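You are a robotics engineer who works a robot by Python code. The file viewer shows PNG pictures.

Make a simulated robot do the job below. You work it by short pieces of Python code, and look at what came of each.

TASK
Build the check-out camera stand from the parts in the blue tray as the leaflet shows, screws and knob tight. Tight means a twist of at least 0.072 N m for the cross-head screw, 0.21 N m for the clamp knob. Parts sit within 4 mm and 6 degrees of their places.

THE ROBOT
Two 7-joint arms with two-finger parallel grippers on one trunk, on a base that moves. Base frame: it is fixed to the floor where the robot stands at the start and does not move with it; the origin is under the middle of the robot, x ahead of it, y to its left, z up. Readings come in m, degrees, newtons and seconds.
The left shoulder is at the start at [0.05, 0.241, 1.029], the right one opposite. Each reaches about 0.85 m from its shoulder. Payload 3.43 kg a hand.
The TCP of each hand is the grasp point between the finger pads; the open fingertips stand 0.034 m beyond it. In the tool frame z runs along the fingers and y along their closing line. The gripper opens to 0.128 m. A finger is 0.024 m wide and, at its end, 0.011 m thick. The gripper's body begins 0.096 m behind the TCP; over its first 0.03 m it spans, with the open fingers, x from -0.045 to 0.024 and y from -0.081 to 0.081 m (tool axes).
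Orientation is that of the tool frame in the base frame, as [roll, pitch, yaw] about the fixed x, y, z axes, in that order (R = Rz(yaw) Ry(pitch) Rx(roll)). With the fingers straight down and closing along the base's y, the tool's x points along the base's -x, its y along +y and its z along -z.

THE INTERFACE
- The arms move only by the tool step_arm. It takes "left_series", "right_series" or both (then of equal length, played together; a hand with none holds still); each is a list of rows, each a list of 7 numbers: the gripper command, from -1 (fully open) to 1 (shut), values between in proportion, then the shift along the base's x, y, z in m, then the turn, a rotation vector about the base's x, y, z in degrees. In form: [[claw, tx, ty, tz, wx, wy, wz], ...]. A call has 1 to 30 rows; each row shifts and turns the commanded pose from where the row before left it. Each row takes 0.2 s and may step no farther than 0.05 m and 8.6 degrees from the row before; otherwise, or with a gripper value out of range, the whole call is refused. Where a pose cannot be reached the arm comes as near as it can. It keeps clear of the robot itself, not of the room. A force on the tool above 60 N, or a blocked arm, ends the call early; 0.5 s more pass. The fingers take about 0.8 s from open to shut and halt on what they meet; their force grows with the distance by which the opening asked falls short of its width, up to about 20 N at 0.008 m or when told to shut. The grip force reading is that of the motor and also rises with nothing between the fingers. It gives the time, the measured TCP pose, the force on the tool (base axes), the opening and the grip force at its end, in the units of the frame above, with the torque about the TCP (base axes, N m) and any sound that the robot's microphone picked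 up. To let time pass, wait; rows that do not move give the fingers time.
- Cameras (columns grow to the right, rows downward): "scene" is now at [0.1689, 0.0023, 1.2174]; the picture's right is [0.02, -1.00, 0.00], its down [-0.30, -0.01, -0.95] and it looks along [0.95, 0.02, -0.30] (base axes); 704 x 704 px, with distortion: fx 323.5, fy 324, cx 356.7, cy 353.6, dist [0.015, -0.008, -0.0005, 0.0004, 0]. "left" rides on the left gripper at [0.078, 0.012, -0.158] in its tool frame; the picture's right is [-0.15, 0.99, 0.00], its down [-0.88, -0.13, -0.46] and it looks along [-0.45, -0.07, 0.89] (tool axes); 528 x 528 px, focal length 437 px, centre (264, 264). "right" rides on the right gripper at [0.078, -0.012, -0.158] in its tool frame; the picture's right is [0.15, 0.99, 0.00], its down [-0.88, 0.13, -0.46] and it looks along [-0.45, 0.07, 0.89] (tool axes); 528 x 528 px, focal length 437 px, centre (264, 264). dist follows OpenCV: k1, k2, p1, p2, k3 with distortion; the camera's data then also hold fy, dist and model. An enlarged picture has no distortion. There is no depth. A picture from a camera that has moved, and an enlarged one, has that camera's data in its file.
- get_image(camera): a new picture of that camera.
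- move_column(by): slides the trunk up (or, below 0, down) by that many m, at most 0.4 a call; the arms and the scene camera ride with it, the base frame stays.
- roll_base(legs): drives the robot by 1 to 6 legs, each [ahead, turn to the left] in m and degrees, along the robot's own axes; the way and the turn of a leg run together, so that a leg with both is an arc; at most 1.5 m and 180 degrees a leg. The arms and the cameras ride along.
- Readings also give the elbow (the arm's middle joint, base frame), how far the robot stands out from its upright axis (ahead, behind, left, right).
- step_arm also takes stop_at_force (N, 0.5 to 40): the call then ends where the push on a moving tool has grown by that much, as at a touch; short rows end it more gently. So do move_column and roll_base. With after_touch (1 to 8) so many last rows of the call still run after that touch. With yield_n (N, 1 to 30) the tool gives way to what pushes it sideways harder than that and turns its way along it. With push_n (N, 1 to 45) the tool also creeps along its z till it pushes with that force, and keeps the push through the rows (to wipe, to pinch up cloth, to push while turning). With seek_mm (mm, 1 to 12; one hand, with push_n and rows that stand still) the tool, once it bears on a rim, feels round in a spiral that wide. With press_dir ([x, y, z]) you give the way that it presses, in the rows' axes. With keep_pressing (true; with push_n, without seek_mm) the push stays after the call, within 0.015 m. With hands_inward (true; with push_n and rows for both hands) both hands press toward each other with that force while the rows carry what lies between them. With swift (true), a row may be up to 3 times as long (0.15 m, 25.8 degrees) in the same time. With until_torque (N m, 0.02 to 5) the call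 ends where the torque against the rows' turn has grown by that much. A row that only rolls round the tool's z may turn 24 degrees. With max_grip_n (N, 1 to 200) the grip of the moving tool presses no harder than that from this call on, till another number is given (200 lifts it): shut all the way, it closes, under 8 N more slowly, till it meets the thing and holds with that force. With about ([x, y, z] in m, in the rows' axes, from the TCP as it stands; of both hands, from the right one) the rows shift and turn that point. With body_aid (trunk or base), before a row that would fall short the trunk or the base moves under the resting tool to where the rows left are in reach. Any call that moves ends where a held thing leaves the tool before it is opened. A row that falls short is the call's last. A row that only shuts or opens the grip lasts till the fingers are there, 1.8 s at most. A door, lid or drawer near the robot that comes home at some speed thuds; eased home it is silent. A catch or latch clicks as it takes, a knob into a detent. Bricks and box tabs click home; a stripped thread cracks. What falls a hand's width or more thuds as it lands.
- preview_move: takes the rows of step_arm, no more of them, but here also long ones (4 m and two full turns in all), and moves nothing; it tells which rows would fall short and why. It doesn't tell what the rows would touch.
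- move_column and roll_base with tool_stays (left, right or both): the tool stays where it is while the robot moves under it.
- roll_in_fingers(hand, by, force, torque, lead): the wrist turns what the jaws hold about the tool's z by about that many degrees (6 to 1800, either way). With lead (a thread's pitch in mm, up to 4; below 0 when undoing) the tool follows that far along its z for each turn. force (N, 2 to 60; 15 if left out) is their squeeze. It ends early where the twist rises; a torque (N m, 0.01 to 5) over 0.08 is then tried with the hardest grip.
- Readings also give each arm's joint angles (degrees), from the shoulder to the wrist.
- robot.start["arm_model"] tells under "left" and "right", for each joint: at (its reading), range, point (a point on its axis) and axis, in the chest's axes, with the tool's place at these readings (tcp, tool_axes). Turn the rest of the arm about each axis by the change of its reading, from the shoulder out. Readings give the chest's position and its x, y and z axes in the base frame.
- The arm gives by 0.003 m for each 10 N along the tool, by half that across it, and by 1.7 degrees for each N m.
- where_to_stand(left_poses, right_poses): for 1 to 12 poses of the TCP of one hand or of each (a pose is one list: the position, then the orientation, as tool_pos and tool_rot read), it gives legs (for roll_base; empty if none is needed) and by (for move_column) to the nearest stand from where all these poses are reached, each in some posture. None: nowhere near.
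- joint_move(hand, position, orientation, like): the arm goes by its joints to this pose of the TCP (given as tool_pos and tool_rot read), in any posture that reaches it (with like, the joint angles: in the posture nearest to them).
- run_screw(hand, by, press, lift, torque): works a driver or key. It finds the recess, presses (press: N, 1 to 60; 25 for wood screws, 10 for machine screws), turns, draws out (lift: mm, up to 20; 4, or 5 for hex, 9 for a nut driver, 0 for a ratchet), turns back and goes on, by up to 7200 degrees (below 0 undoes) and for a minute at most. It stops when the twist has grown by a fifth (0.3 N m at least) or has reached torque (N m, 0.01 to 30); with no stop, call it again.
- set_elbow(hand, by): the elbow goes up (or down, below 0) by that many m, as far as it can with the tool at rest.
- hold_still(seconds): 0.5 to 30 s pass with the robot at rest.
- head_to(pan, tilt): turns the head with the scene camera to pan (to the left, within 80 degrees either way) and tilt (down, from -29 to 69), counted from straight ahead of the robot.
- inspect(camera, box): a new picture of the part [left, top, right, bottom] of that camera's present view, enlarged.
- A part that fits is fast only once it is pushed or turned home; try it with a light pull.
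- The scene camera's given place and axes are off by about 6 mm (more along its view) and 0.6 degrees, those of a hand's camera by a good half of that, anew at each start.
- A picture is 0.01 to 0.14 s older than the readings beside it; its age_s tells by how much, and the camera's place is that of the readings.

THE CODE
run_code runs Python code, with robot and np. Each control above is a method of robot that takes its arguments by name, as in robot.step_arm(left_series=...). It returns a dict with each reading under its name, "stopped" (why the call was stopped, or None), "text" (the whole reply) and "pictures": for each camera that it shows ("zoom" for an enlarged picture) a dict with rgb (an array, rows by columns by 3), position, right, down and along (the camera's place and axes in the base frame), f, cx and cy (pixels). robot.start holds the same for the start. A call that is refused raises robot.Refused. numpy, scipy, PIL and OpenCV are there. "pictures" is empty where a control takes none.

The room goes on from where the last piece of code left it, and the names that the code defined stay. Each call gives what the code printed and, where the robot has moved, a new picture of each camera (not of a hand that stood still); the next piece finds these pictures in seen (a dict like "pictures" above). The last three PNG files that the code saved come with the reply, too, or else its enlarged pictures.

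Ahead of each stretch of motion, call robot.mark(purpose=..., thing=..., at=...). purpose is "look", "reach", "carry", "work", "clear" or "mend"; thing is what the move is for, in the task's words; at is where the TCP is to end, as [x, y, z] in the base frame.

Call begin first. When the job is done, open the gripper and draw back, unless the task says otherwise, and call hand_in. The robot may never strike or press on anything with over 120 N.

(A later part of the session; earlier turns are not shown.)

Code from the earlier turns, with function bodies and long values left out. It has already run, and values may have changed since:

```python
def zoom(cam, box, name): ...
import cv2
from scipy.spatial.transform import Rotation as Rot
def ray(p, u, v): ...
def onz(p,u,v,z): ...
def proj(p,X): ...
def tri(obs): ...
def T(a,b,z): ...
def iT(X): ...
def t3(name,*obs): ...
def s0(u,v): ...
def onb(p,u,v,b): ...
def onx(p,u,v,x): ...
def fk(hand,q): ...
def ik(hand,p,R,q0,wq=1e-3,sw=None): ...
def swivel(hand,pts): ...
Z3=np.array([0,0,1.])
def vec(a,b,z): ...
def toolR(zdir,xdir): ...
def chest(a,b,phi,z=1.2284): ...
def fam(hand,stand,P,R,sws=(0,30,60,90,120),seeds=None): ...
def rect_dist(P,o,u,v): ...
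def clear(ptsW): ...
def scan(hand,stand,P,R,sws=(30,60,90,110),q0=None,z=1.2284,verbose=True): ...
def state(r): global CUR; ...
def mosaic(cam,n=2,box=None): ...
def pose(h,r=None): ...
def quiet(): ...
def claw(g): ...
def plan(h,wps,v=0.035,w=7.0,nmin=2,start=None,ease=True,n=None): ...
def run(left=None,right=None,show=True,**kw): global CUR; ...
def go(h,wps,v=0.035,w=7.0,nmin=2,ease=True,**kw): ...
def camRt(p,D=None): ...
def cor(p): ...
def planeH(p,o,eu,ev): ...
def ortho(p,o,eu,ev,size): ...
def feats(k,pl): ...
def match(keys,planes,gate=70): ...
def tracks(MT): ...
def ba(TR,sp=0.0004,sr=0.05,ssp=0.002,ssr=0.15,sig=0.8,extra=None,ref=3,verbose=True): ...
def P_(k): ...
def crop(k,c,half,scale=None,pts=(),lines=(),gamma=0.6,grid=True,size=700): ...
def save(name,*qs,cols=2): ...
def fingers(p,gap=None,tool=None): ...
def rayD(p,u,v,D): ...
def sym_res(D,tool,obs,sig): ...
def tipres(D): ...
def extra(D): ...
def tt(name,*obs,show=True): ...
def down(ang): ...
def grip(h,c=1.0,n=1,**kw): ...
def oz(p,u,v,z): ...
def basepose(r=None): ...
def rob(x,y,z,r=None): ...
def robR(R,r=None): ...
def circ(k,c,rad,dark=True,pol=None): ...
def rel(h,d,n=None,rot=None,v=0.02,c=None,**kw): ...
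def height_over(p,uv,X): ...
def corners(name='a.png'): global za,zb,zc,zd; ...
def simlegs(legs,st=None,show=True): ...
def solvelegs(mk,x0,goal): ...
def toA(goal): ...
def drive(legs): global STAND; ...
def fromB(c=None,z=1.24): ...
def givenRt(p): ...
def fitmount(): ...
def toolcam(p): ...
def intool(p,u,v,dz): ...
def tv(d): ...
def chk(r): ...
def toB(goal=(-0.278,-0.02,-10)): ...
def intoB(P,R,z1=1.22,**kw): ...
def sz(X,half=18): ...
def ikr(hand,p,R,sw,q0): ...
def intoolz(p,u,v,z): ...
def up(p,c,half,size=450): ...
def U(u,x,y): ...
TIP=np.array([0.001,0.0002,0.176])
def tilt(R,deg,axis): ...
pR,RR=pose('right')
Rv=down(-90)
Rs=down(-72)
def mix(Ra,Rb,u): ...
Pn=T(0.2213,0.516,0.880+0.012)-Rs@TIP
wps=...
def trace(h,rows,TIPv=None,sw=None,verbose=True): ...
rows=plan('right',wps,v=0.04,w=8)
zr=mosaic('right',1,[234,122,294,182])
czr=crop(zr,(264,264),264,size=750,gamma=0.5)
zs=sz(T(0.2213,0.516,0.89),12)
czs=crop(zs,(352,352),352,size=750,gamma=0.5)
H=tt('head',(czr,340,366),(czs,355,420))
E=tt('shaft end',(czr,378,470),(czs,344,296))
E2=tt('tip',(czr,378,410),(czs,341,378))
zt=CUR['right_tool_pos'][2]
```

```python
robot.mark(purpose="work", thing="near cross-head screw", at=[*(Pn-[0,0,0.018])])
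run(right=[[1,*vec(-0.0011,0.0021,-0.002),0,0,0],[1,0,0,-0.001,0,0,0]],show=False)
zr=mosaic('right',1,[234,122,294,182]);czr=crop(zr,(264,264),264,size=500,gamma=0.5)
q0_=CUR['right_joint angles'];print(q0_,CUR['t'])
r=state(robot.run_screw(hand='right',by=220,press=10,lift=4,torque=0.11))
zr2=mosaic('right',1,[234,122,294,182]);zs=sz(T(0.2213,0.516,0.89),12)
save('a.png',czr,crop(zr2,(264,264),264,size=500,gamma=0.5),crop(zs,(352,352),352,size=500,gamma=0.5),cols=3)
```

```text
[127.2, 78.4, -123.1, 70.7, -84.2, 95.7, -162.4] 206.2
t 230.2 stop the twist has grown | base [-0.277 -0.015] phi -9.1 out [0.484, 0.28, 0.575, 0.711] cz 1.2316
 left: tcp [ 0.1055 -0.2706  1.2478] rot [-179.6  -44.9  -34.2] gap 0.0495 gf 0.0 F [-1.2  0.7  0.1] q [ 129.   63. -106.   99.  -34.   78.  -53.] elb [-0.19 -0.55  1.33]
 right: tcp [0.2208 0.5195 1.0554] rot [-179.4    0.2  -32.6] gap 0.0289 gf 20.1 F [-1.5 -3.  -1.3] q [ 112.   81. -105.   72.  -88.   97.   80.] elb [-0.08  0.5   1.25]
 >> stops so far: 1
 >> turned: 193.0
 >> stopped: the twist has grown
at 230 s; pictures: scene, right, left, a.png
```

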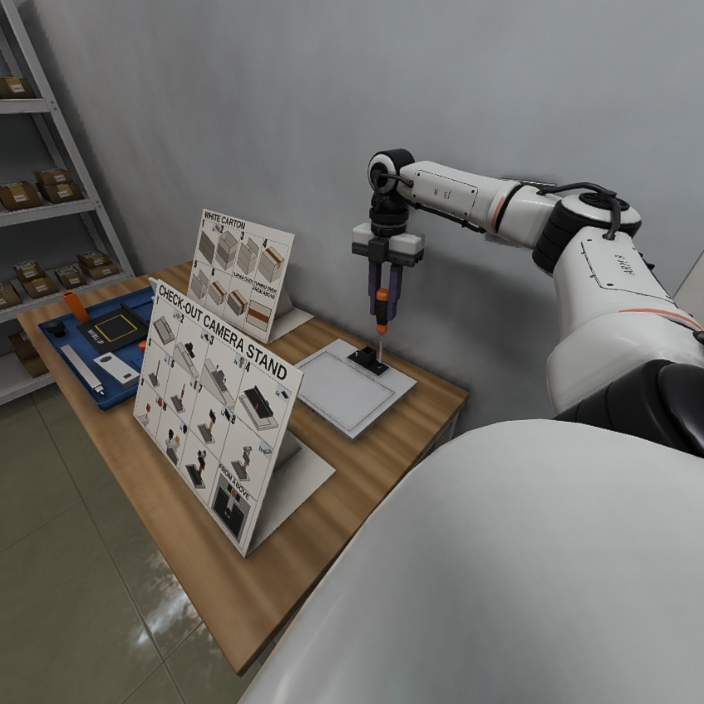

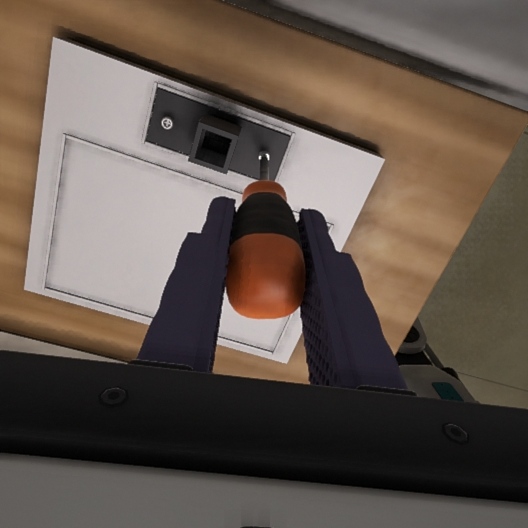

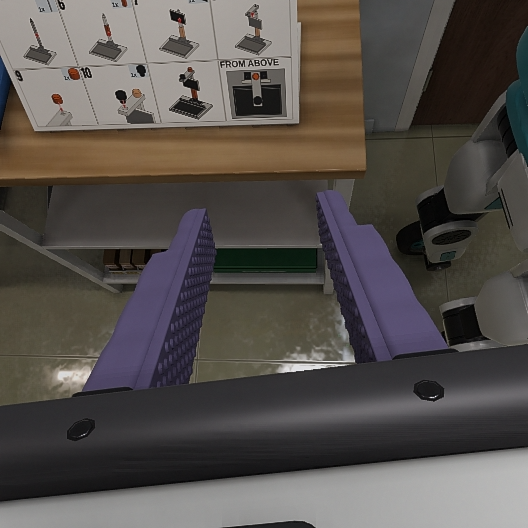

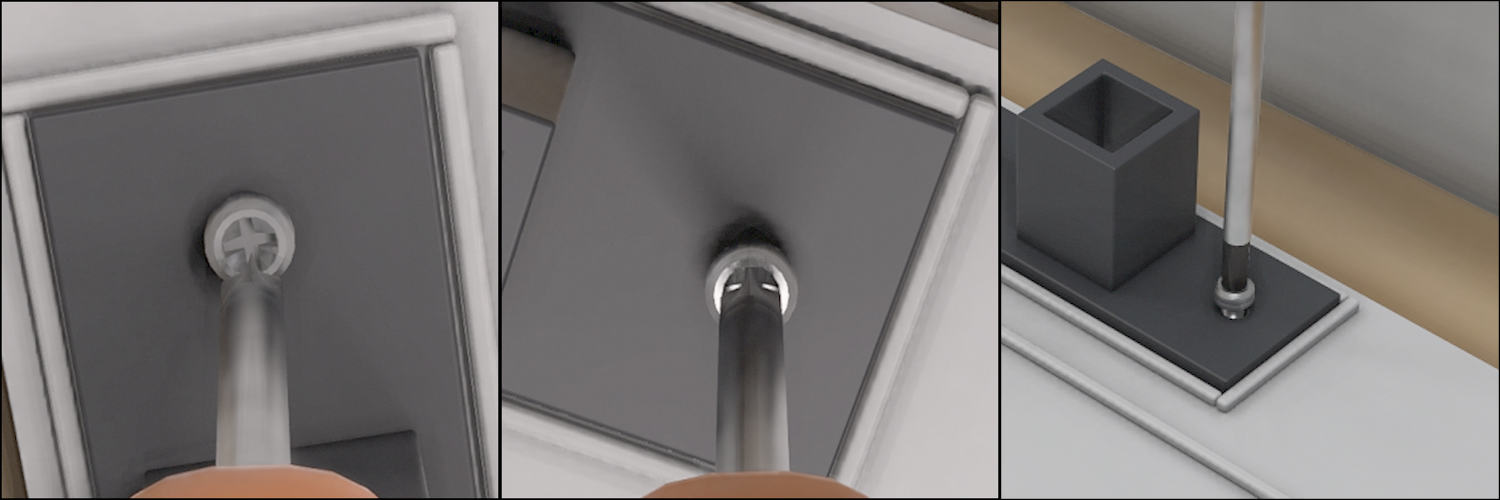

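```python
ce=crop(zr2,(264,264),264,size=500);print('axis in tool',intoolz(ce,252,291,0.1752),intoolz(ce,252,470,0.11))
robot.mark(purpose="mend", thing="near cross-head screw (hand camera at the wall)", at=[*(pose('right')[0]+[0,0,0.006])])
p,R=pose('right');print('lean',tv(R[:,2]))
TIP=np.array([0.0006,0.0001,0.176])
def spin(deg,step=22.5,dz=0):
    n=int(np.ceil(abs(deg)/step));return [[1,0,0,dz/n,0,0,-deg/n]]*n   # deg>0: clockwise from above
fix=np.degrees(np.cross(R[:,2],-Z3))
rows=[[1,0,0,0.003,0,0,0],[1,0,0,0.003,*fix]]+spin(-180)
try:
    run(right=rows,about=list(R@TIP))
except robot.Refused as e:
    print('refused',e)
zr=mosaic('right',1,[234,122,294,182]);czr=crop(zr,(264,264),264,size=700,gamma=0.5)
zs=sz(T(0.2213,0.516,0.89),12);czs=crop(zs,(352,352),352,size=700,gamma=0.5)
save('a.png',czr,czs)
```

```text
axis in tool [-0.0017  0.0006  0.1752] [-0.0003  0.0001  0.11  ]
lean [ 0.0097 -0.0053 -0.9999]
t 232.7 stop None | base [-0.277 -0.015] phi -9.1 out [0.484, 0.28, 0.575, 0.654] cz 1.2299
 left: tcp [ 0.106  -0.2706  1.2474] rot [-179.5  -45.1  -34.3] gap 0.0495 gf 0.1 F [-1.3 -0.4  0.6] q [ 129.   63. -106.   99.  -34.   78.  -53.] elb [-0.19 -0.55  1.33]
 right: tcp [0.2237 0.5184 1.0623] rot [179.8   0.4 147.5] gap 0.0289 gf 20.3 F [ 0.4  0.2 -0.7] q [ 115.   80. -108.   72.  -88.   98. -100.] elb [-0.08  0.5   1.26]
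 >> right joints allow a turn about the tool's z of: [270.0, -70.0]
 >> stops so far: 1
at 233 s; pictures: scene, right, a.png
```

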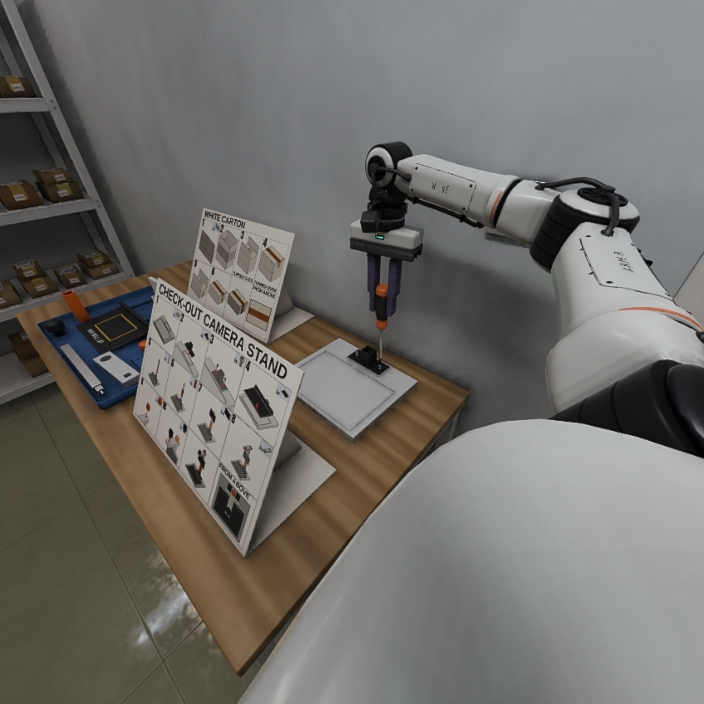

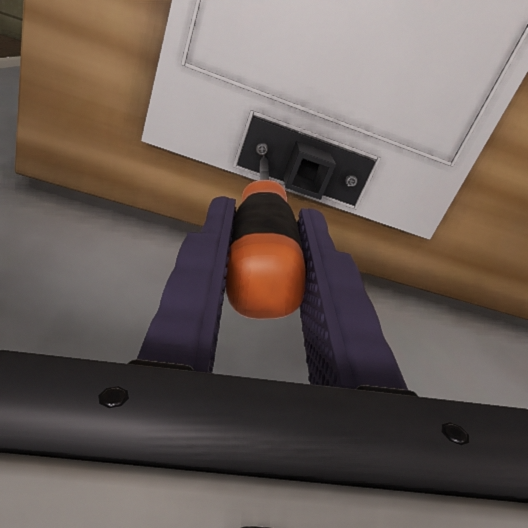

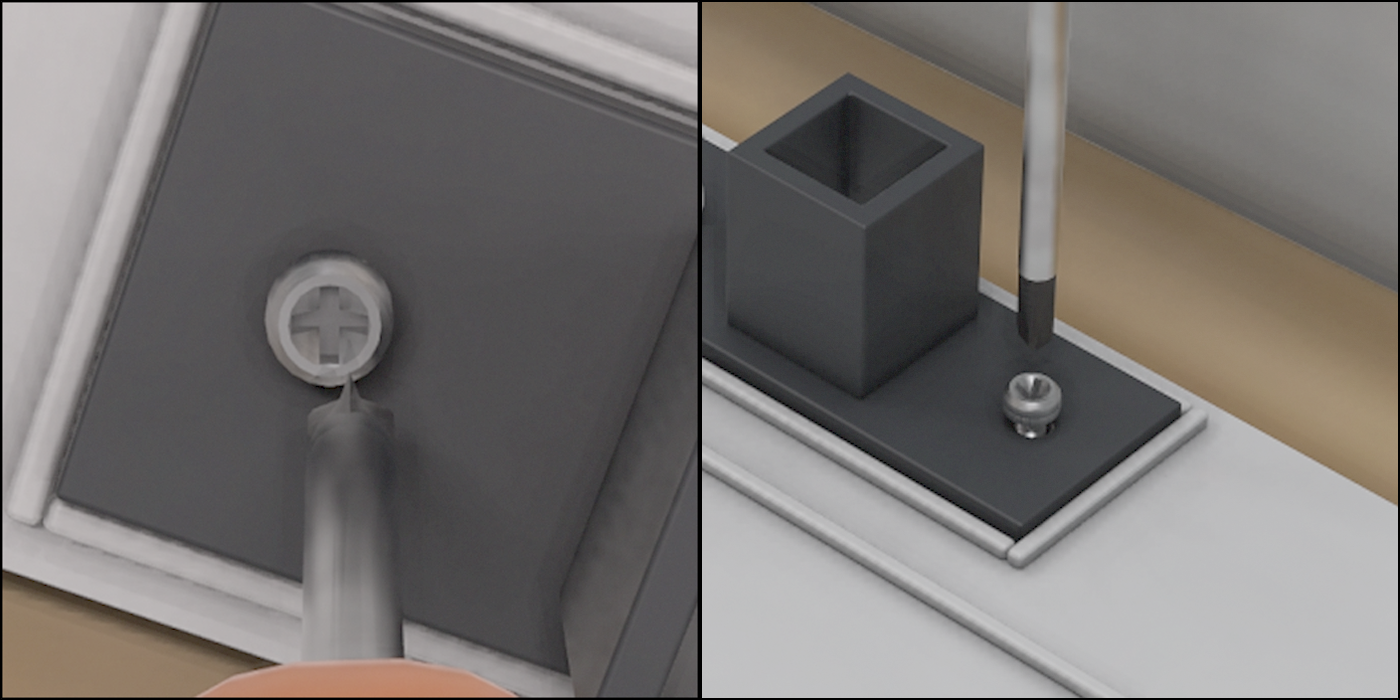

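```python
H=tt('head',(czr,330,326),(czs,333,386));E=tt('shaft end',(czr,351,447),(czs,338,274));E2=tt('tip',(czr,351,391),(czs,335,349))
print(tv(H-E),tv(H-E2))
zt=CUR['right_tool_pos'][2]
h_=intool(czr,330,326,0.8802-zt);t_=intool(czr,351,391,-0.176);print(tv(h_),tv(t_),tv(h_-t_),intoolz(czr,351,391,0.176),intoolz(czr,351,447,0.161))
quiet()
```

```text
head           [0.2224 0.5164 0.8807] [1.04 1.04]
shaft end      [0.2248 0.5194 0.8999] [0.99 0.99]
tip            [0.2248 0.5193 0.885 ] [0.88 0.88]
[-0.0024 -0.003  -0.0192] [-0.0024 -0.0029 -0.0043]
[-0.0014 -0.0007 -0.1821] [ 0.001   0.0017 -0.176 ] [-0.0024 -0.0024 -0.0061] [-0.0008  0.0004  0.176 ] [-0.0009  0.0003  0.161 ]
at 233 s; pictures: q.png
```

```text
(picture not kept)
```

```python
TIP=np.array([-0.0006,0.0003,0.176])
robot.mark(purpose="work", thing="near cross-head screw", at=[*T(0.2215,0.516,1.055)])
def brief(tag=''):
    r=CUR;p,R=pose('right');F=np.array(r['right_wrist_force']);Tq=np.array(r['right_wrist_torque'])
    ex=[ln for ln in r['text'].split('\n') if any(w in ln for w in('sound','heard','click','crack','thud','turned','short','amiss'))]
    print(tag,'t',r['t'],'tip',iT(p+R@TIP).round(4),'lean',tv(R[:,2])[:2].round(3),'j7',r['right_joint angles'][6],'F',tv(F).round(1),'Tz',Tq[2],'stop',r['stopped'],ex)
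run(right=[[1,*vec(-0.0023,-0.0026,-0.002),0,0,0],[1,0,0,-0.003,0,0,0],[1,0,0,-0.001,0,0,0]],show=False);brief('down')
p,R=pose('right')
run(right=[[1,0,0,0,0,0,0]]*3+spin(120,20),push_n=8,until_torque=0.1,about=list(R@TIP),show=False);brief('turn')
print(CUR['text'][-600:])
zr=mosaic('right',1,[234,122,294,182]);czr=crop(zr,(264,264),264,size=600,gamma=0.5)
zs=sz(T(0.2213,0.516,0.885),8);czs=crop(zs,(352,352),352,size=600,gamma=0.5)
save('a.png',czr,czs)
```

```text
down t 233.5 tip [0.2215 0.5162 0.8819] lean [0.004 0.005] j7 -99.1 F [ 0.6  0.  -1. ] Tz 0.0 stop None []
turn t 235.9 tip [0.2221 0.516  0.8791] lean [-0.001  0.003] j7 19.8 F [-0.3  0.4  7.6] Tz 0.01 stop None []
ght_wrist_force: [0.1, -0.5, 7.6]
right_wrist_torque: [-0.06, -0.02, 0.01]
right_finger_gap: 0.0289
right_grasp_force: 19.7
right_joint angles: [108.0, 79.9, -100.5, 71.6, -89.5, 98.0, 19.8]
right_elbow: [0.8652, -0.3294, 1.2507]
right joints allow a turn about the tool's z of: [150.0, -190.0]
trunk travel left (down, up): [-0.403, -0.002]
robot x, y, heading: [0.3519, -0.128, 56.1]
stands out: [0.507, 0.28, 0.576, 0.675]
chest position: [0.3473, -0.1276, 1.229]
chest axes: [[0.5575, 0.8302, 0.0005], [-0.8302, 0.5575, -0.0007], [-0.0009, 0.0, 1.0]]
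head pan, tilt: [-57.9, 38.0]
stops so far: 1
at 236 s; pictures: scene, right, a.png
```

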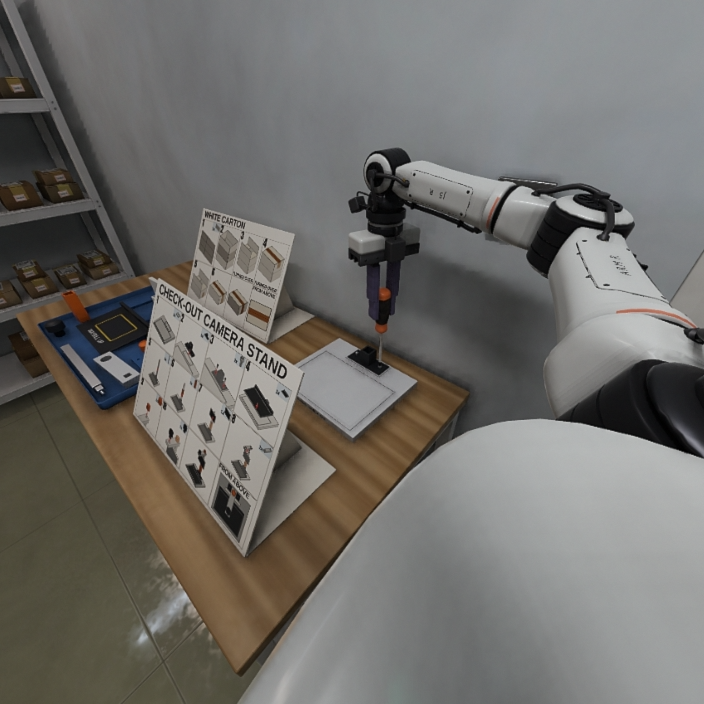

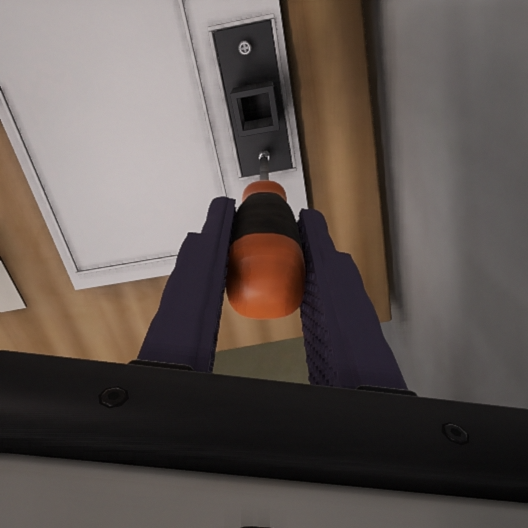

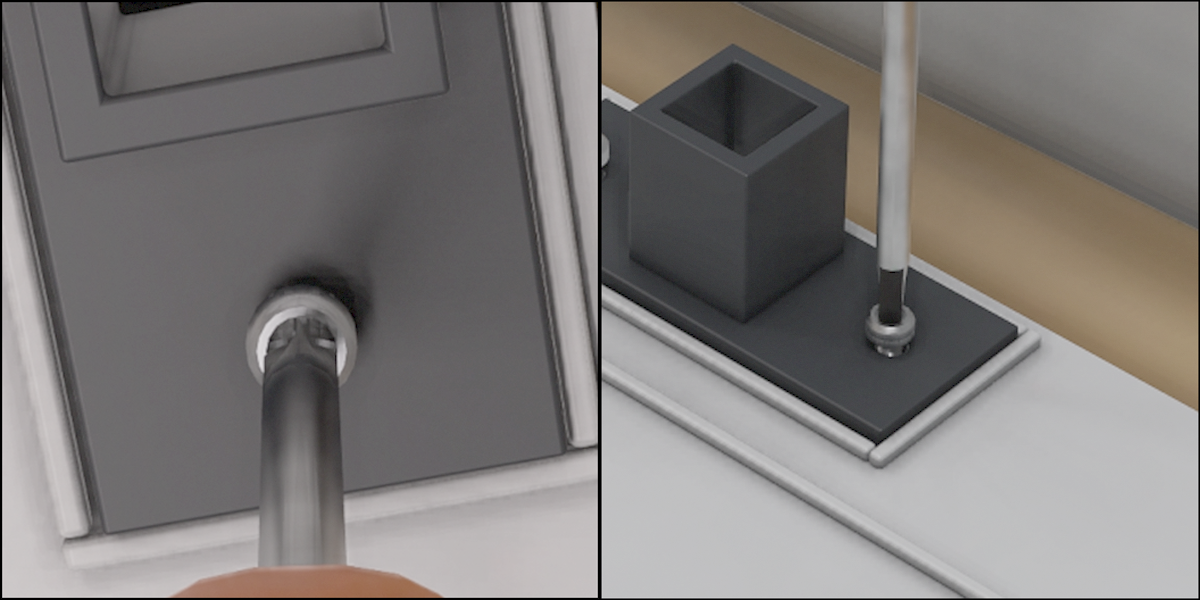

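```python
def back(deg=180,lift=0.007,d=None):
    p,R=pose('right')
    rows=[[1,0,0,lift*0.6,0,0,0],[1,*(d if d is not None else np.zeros(3))[:2],lift*0.4,0,0,0]]+spin(-deg,22.5)
    chk(run(right=rows,about=list(R@TIP),show=False));brief('back')
def look(SC):
    global czr,czs
    zr=mosaic('right',1,[244,132,284,172]);czr=crop(zr,(264,264),264,size=600,gamma=0.5)
    zs=sz(SC+[0,0,0.004],8);czs=crop(zs,(352,352),352,size=600,gamma=0.5);return czr,czs
SCn=T(0.2218,0.5162,0.880);SCf=T(0.2973,0.517,0.880)
back();save('a.png',*look(SCn))
```

```text
back t 238.4 tip [0.221  0.5183 0.8812] lean [-0.008 -0.005] j7 -161.0 F [-1.7 -0.8  2.4] Tz 0.02 stop None []
at 238 s; pictures: scene, right, a.png
```

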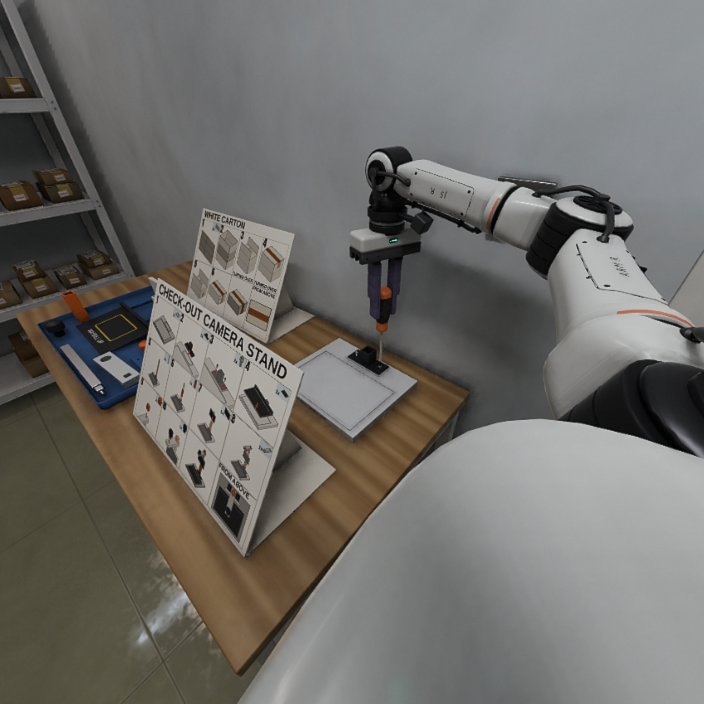

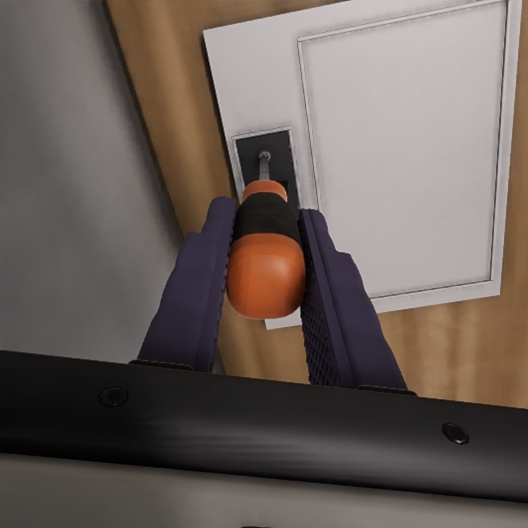

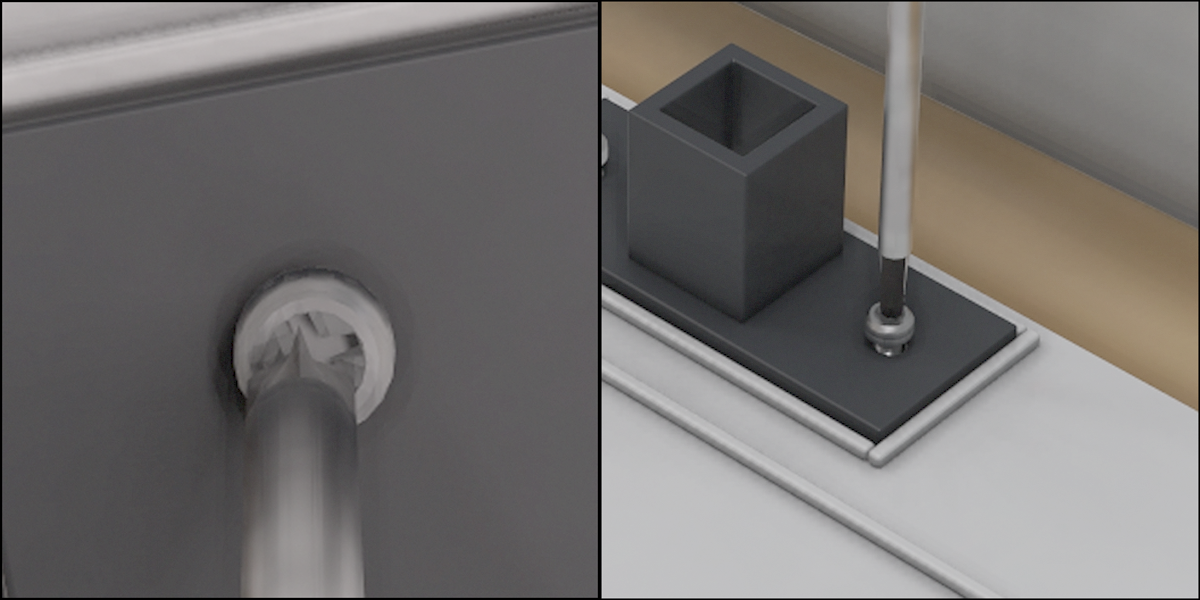

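```python
run(right=[[1,0,0,0.003,0,0,0],[1,0,0,0.001,0,0,0]],show=False);brief('lift')
save('a.png',*look(SCn))
```

```text
lift t 239.3 tip [0.2236 0.5183 0.8851] lean [-0.001 -0.002] j7 -160.4 F [ 0.8 -0.9 -1. ] Tz -0.01 stop None []
at 239 s; pictures: scene, right, a.png
```

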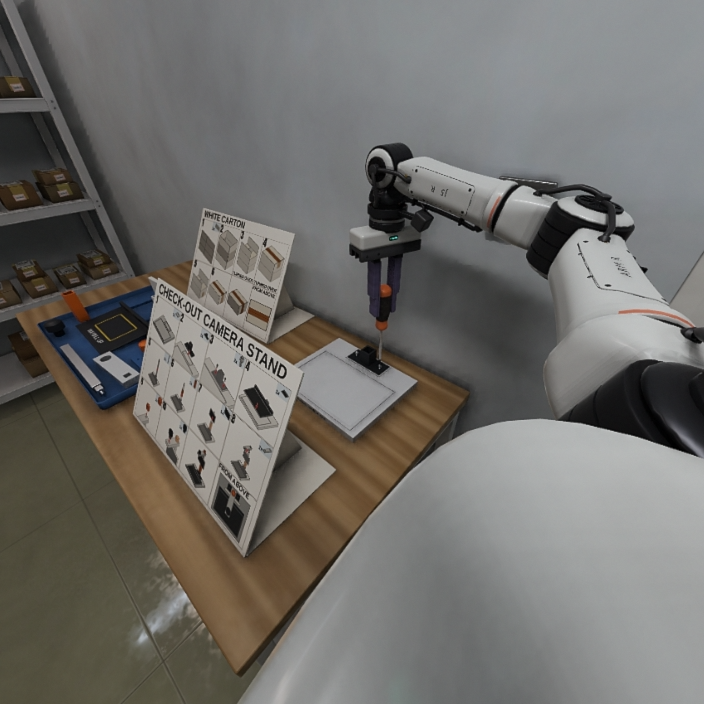

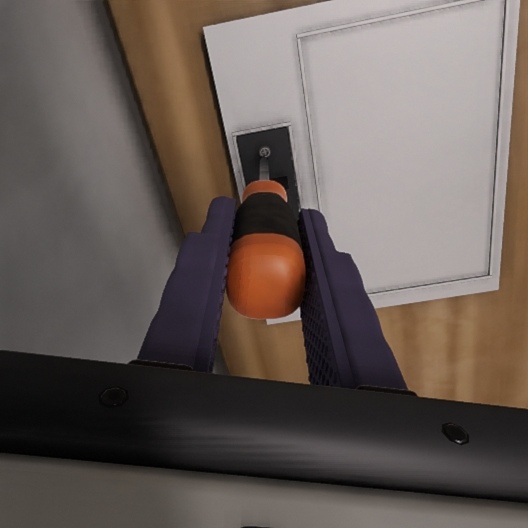

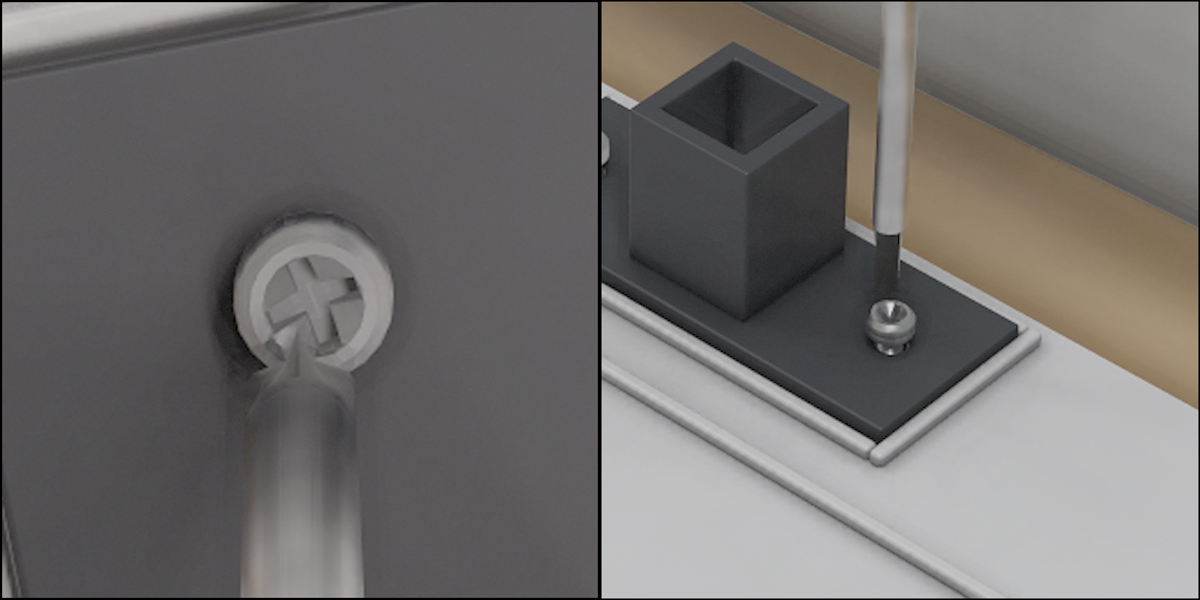

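```python
def fwd(deg=180,d=None,step=20,tq=0.1,push=8,lower=0.008):
    p,R=pose('right');d=np.zeros(3) if d is None else d
    run(right=[[1,d[0],d[1],-lower*0.6,0,0,0],[1,0,0,-lower*0.4,0,0,0]],show=False)
    r=run(right=[[1,0,0,0,0,0,0]]*2+spin(deg,step),push_n=push,until_torque=tq,about=list(R@TIP),show=False);brief('turn');return r
p,R=pose('right');d=R@np.array([0.0004,0.0004,0]);ims=[]
for i in range(3):
    r=fwd(d=d if i==0 else None)
    if r['stopped']: break
    back(lift=0.011);a_,b_=look(SCn);ims+=[a_['rgb'][130:470,130:470],b_['rgb'][130:470,130:470]]
save('a.png',*(ims[0::2]+ims[1::2]),cols=max(1,len(ims)//2))
```

```text
turn t 242.7 tip [0.2198 0.5149 0.8818] lean [-0.012  0.001] j7 19.9 F [-1.9  0.3  7. ] Tz 0.02 stop None []
back t 246.1 tip [0.2194 0.5172 0.8909] lean [ 0.009 -0.   ] j7 -159.8 F [ 1.  -0.2 -0.1] Tz -0.03 stop None []
turn t 249.6 tip [0.222  0.5172 0.8783] lean [0.002 0.001] j7 19.9 F [ 0.4 -0.1  5. ] Tz 0.0 stop None []
back t 252.2 tip [0.2234 0.5186 0.8871] lean [ 0.007 -0.005] j7 -160.3 F [-0.1  0.1 -0.7] Tz 0.0 stop None []
turn t 255.6 tip [0.2225 0.516  0.8776] lean [-0.01  -0.002] j7 19.2 F [0.1 0.4 2.2] Tz 0.0 stop None []
back t 258.2 tip [0.2236 0.5159 0.8875] lean [ 0.002 -0.001] j7 -160.5 F [ 0.2  0.8 -1.5] Tz 0.0 stop None []
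at 258 s; pictures: scene, left, a.png
```

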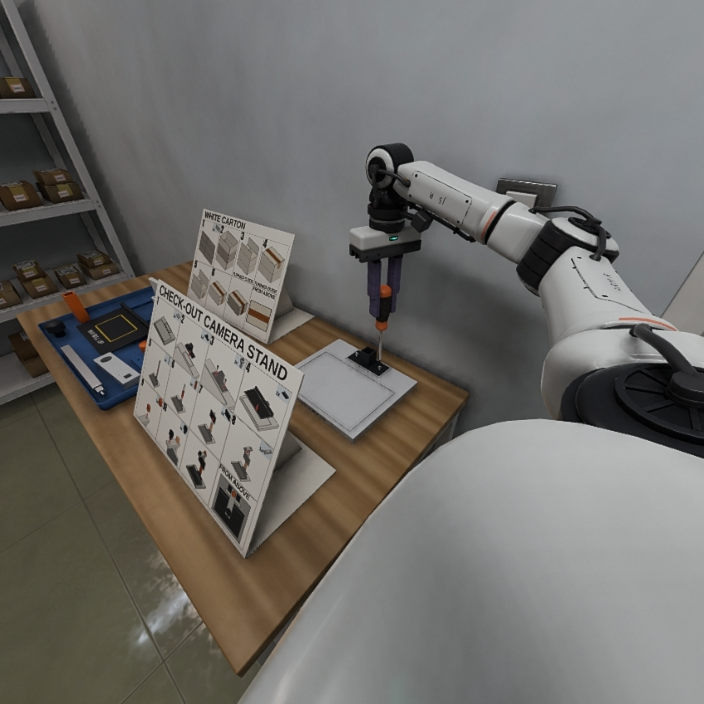

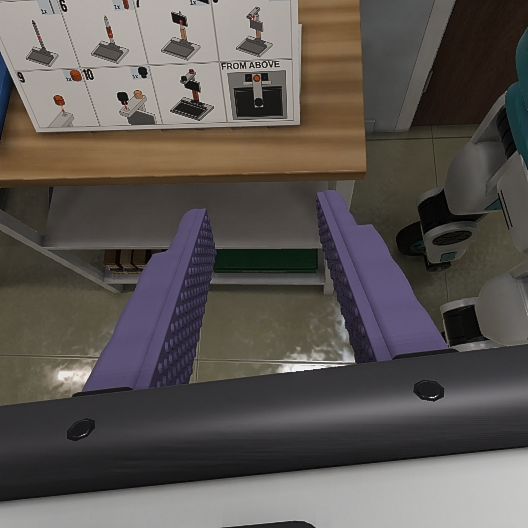

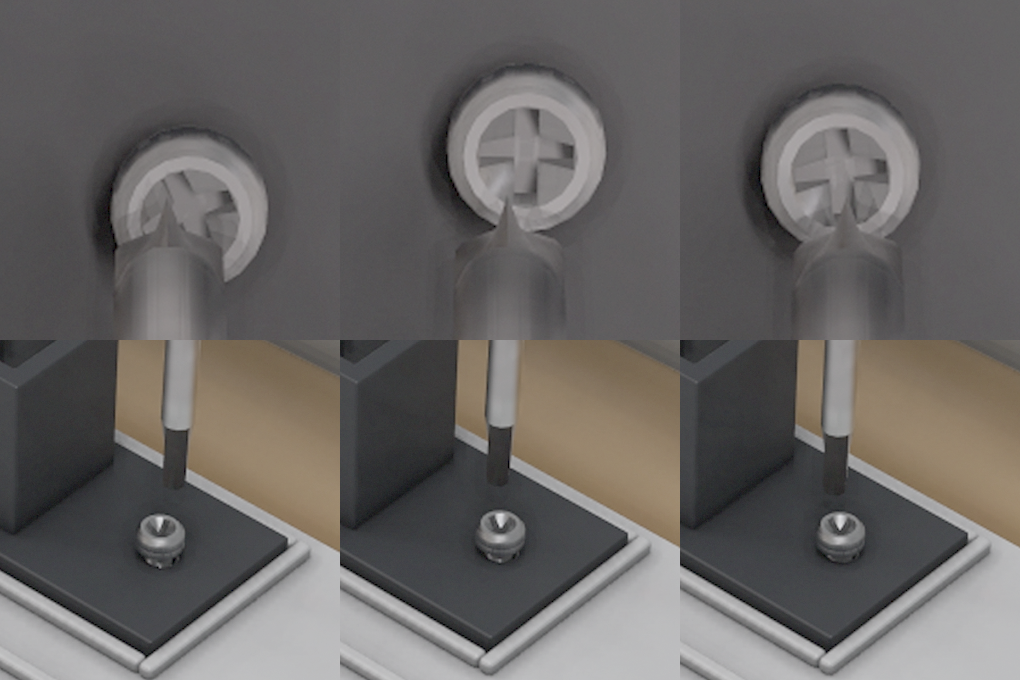

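```python
from scipy.ndimage import map_coordinates
def headc(c,dbg=False):
    g=cv2.GaussianBlur(c['rgb'].astype(np.float32).mean(2),(0,0),2)
    gx=cv2.Sobel(g,cv2.CV_32F,1,0,ksize=3);gy=cv2.Sobel(g,cv2.CV_32F,0,1,ksize=3)
    th=np.radians(np.arange(-205,26,5));best=(-1e9,)
    xs,ys=np.meshgrid(np.arange(190,420,2.),np.arange(160,440,2.))
    for r in(76,78,80,82):
        sc=np.zeros_like(xs)
        for t in th:
            X=(xs+r*np.cos(t)).astype(int);Y=(ys+r*1.02*np.sin(t)).astype(int)
            sc+=np.clip(-(gx[Y,X]*np.cos(t)+gy[Y,X]*np.sin(t)),-15,25)
        i=np.unravel_index(np.argmax(sc),sc.shape)
        if sc[i]>best[0]: best=(sc[i],xs[i],ys[i],r)
    return np.array([best[1],best[2]+8]),best[0],best[3]
def aim(zeng):
    c,sc,r=headc(czr);p,R=pose('right');L=((p+R@TIP)[2]-zeng)*1000
    tgt=np.array([300,372-4.9*L]);e=(c-tgt)/21000
    # picture right ~ tool y, picture up ~ tool x
    Rc=R.T@camRt(czr)[0];dt=Rc[:,0]*e[0]+Rc[:,1]*e[1]/0.97;dt[2]=0;dt[0]/=0.88*0.9/0.9;d=R@dt
    print('   head px',c,'score %.0f r %d L %.1f'%(sc,r,L),'shift mm',(tv(d)*1000).round(1));return d,L
state(CUR);d,L=aim(0.8776)
```

```text
t 258.2 stop None | base [-0.277 -0.015] phi -9.1 out [0.484, 0.28, 0.574, 0.676] cz 1.2321
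 left: tcp [ 0.1061 -0.2703  1.251 ] rot [-179.5  -45.1  -34.2] gap 0.0495 gf 0.1 F [-0.1 -0.4 -0.1] q [ 129.   63. -106.   99.  -34.   78.  -52.] elb [-0.19 -0.55  1.33]
 right: tcp [0.2225 0.5162 1.0635] rot [ 179.9    0.1 -152.5] gap 0.0289 gf 19.8 F [ 0.2  0.8 -1.5] q [  78.   79.  -62.   72.  -97.  105. -160.] elb [-0.07  0.5   1.23]
 >> right joints allow a turn about the tool's z of: [330.0, -10.0]
 >> stops so far: 1
   head px [290. 308.] score 1175 r 76 L 9.9 shift mm [-0.8  0.3 -0. ]
at 258 s; pictures: none, as the robot has not moved
```

```python
ZE=0.8776
def strokes(n,SC,step=20,tq=0.1,deg=180):
    global ZE,d,L
    ims=[];stopped=False
    for i in range(n):
        r=fwd(deg=deg,d=d*0.8,step=step,tq=tq,lower=max(0.004,L/1000+0.001))
        if r['stopped']: stopped=True;break
        p,R=pose('right');z=(p+R@TIP)[2]
        ZE=min(ZE-0.0002,0.5*(ZE-0.00035)+0.5*z) if z<ZE+0.0015 else ZE
        back(deg=deg,lift=0.010);a_,b_=look(SC);ims+=[a_['rgb'][150:450,150:450],b_['rgb'][150:450,150:450]];d,L=aim(ZE)
    if stopped: a_,b_=look(SC);ims+=[a_['rgb'][150:450,150:450],b_['rgb'][150:450,150:450]]
    save('a.png',*(ims[0::2]+ims[1::2]),cols=max(1,len(ims)//2))
strokes(4,SCn);print(iT(np.array(CUR['right_elbow'])),CUR['right_joint angles'])
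```

```text
turn t 261.6 tip [0.2212 0.5163 0.8773] lean [-0.002  0.005] j7 19.5 F [ 0.7 -0.5  7.2] Tz 0.0 stop None []
back t 264.7 tip [0.2206 0.5188 0.8819] lean [ 0.007 -0.003] j7 -160.2 F [ 0.1  0.3 -0.8] Tz 0.03 stop None []
   head px [308. 356.] score 1175 r 78 L 4.6 shift mm [ 0.4 -0.3  0. ]
turn t 268.1 tip [0.221  0.5178 0.8769] lean [-0.001  0.007] j7 19.5 F [-0.9 -0.5  7.8] Tz 0.02 stop None []
back t 270.6 tip [0.2227 0.519  0.8816] lean [ 0.006 -0.002] j7 -161.1 F [ 0.1  0.1 -1.6] Tz -0.01 stop None []
   head px [338. 306.] score 1175 r 78 L 4.7 shift mm [-1.8 -2.2 -0. ]
turn t 274.0 tip [0.2216 0.516  0.8765] lean [-0.01   0.008] j7 18.9 F [-0.5  1.5  7.3] Tz 0.0 stop None []
back t 276.4 tip [0.2202 0.5187 0.882 ] lean [0.001 0.002] j7 -160.8 F [ 0.1 -0.6 -0.6] Tz 0.01 stop None []
   head px [332. 348.] score 1149 r 78 L 5.5 shift mm [ 0.4 -1.5 -0. ]
turn t 279.8 tip [0.2222 0.5166 0.876 ] lean [-0.001  0.002] j7 18.7 F [ 0.7 -0.8  5.3] Tz -0.01 stop None []
back t 282.4 tip [0.2212 0.5182 0.8826] lean [ 0.008 -0.001] j7 -161.2 F [ 0.  -0.6 -1.5] Tz 0.01 stop None []
   head px [350. 338.] score 1157 r 78 L 6.5 shift mm [ 0.3 -2.4  0. ]
[-0.072   0.4959  1.2108] [63.1, 78.6, -44.2, 72.6, -100.9, 106.2, -161.2]
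at 282 s; pictures: scene, right, left, a.png
```

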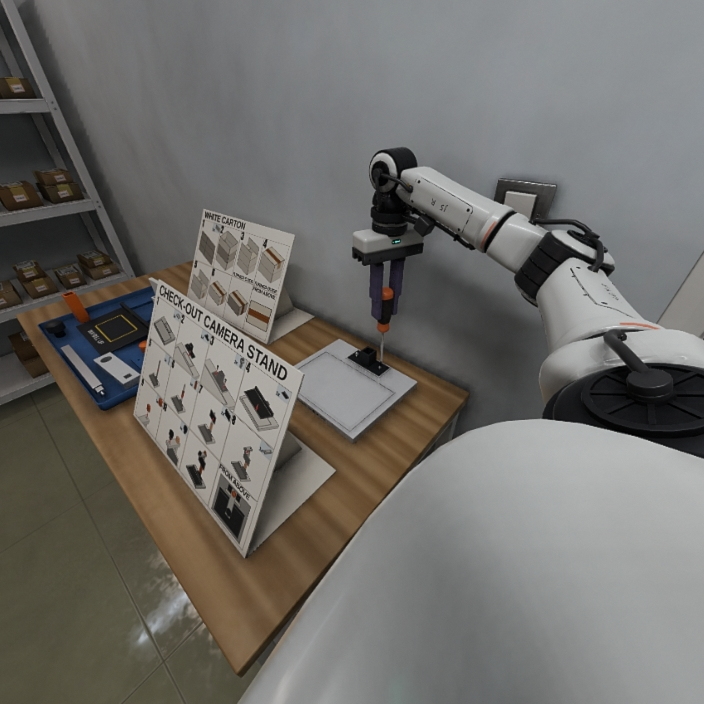

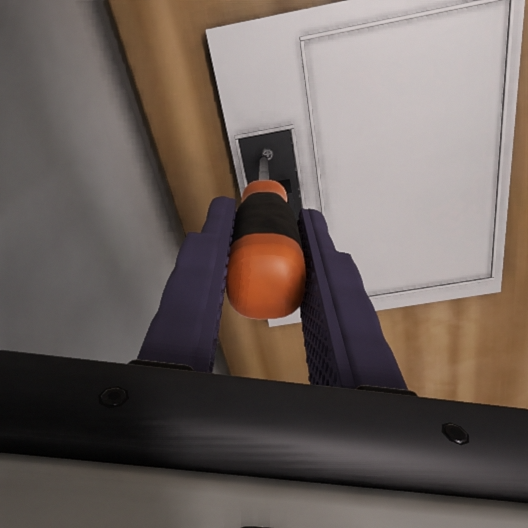

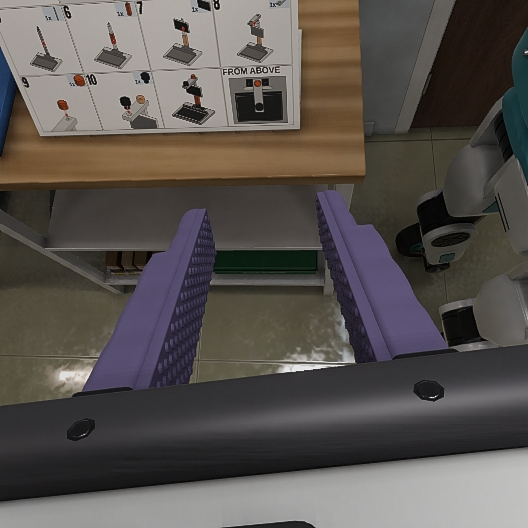

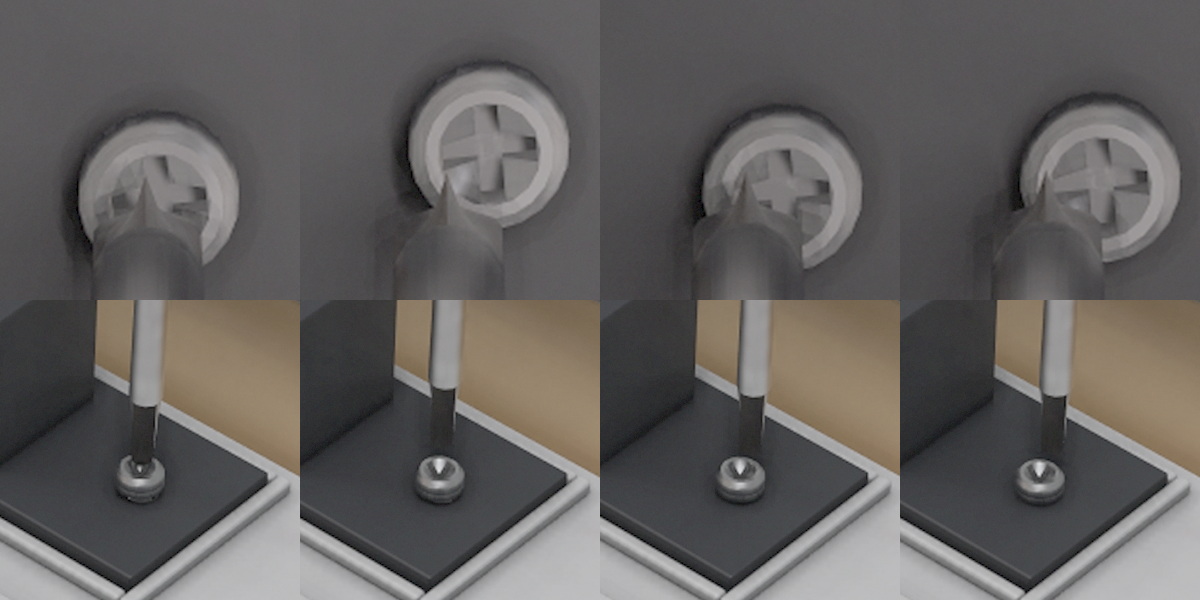

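```python
strokes(2,SCn,step=8,tq=0.1);print(CUR['right_wrist_torque'])
```

```text
turn t 288.4 tip [0.2227 0.5167 0.8754] lean [-0.009  0.   ] j7 18.3 F [-1.2  0.2  6.4] Tz -0.03 stop None []
back t 290.9 tip [0.2215 0.5157 0.8806] lean [ 0.005 -0.004] j7 -160.7 F [ 0.5 -0.1 -0.2] Tz 0.01 stop None []
   head px [298. 340.] score 1175 r 78 L 5.0 shift mm [-0.4  0.  -0. ]
turn t 294.8 tip [0.2218 0.5166 0.8744] lean [0.013 0.008] j7 -78.1 F [0.7 0.7 0.6] Tz 0.03 stop stopped in row 14 (right hand): the torque grew by the amount asked; the commanded pose is now the measured one []
[-0.04, -0.05, 0.03]
at 295 s; pictures: scene, right, left, a.png
```

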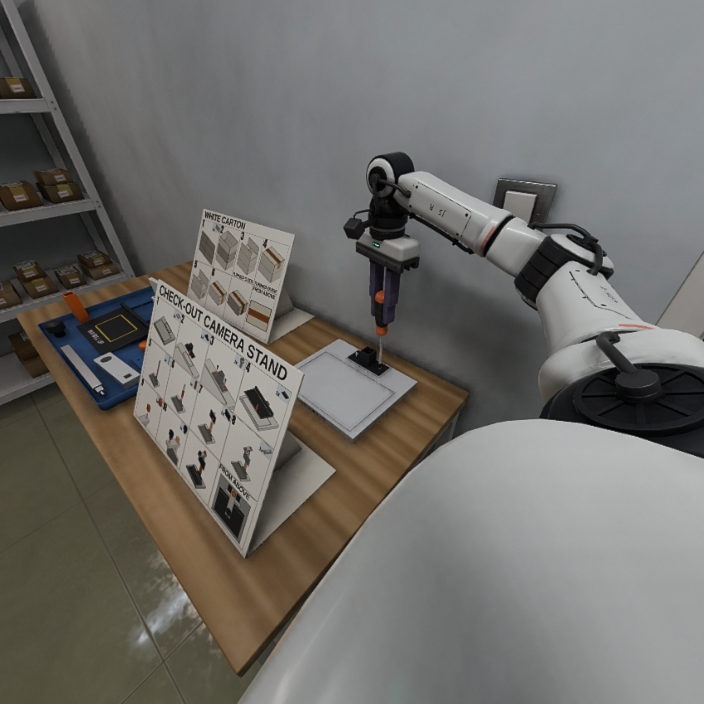

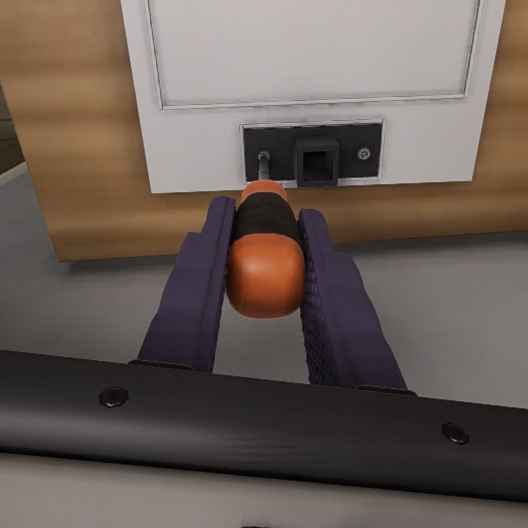

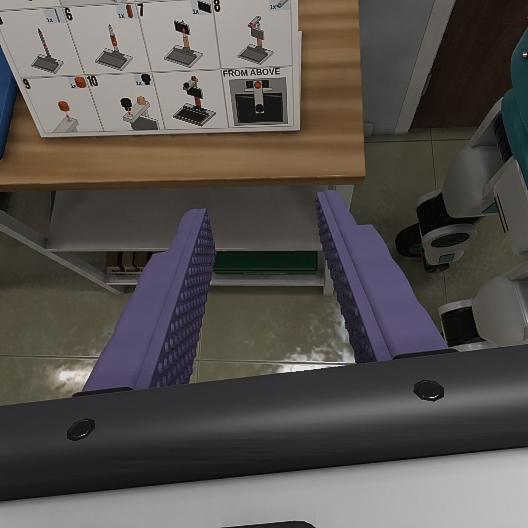

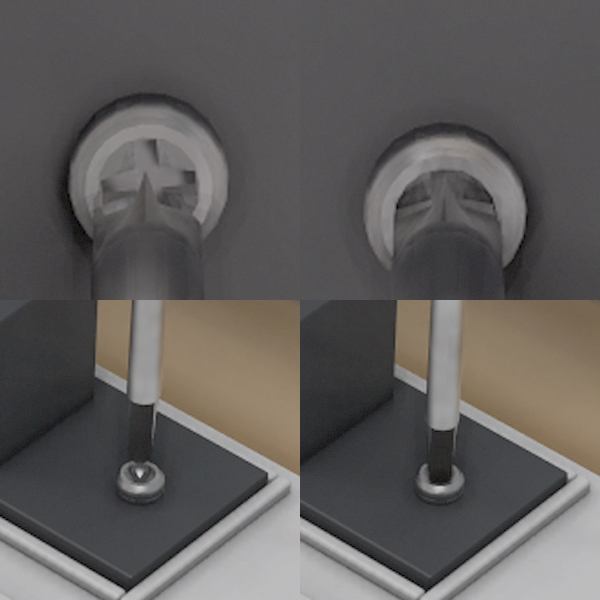

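```python
def twist(n=4,dstep=2.5,goal=0.1,push=10):
    for i in range(n):
        p,R=pose('right')
        r=run(right=([[1,0,0,0,0,0,0]]*3 if i==0 else [])+[[1,0,0,0,0,0,-dstep]]+[[1,0,0,0,0,0,0]]*2,push_n=push,keep_pressing=True,about=list(R@TIP),show=False)
        ts=[r['right_wrist_torque'][2]]
        for j in range(2):
            rr=robot.hold_still(seconds=0.5);ts.append(rr['right_wrist_torque'][2])
        brief('twist');print('    Tz',ts,round(np.mean(ts),3),'yaw',rr['right_tool_rot'][2],[l for l in rr['text'].split('\n') if 'torque' in l or 'sound' in l])
        if np.mean(ts)>=goal: break
twist()
save('a.png',*look(SCn))
```

```text
twist t 296.1 tip [0.2217 0.5165 0.8744] lean [0.016 0.007] j7 -76.1 F [-0.5  0.2  9.1] Tz 0.02 stop None []
    Tz [0.02, 0.04, 0.02] 0.027 yaw 123.7 ['left_wrist_torque: [0.0, -0.01, -0.02]', 'right_wrist_torque: [-0.01, 0.01, 0.02]']
twist t 298.0 tip [0.2223 0.5161 0.8758] lean [0.017 0.01 ] j7 -73.2 F [-0.6  0.   8.7] Tz 0.12 stop None []
    Tz [0.12, 0.11, 0.1] 0.11 yaw 121.0 ['left_wrist_torque: [0.02, 0.04, 0.03]', 'right_wrist_torque: [-0.08, 0.01, 0.1]']
at 299 s; pictures: scene, right, a.png
```

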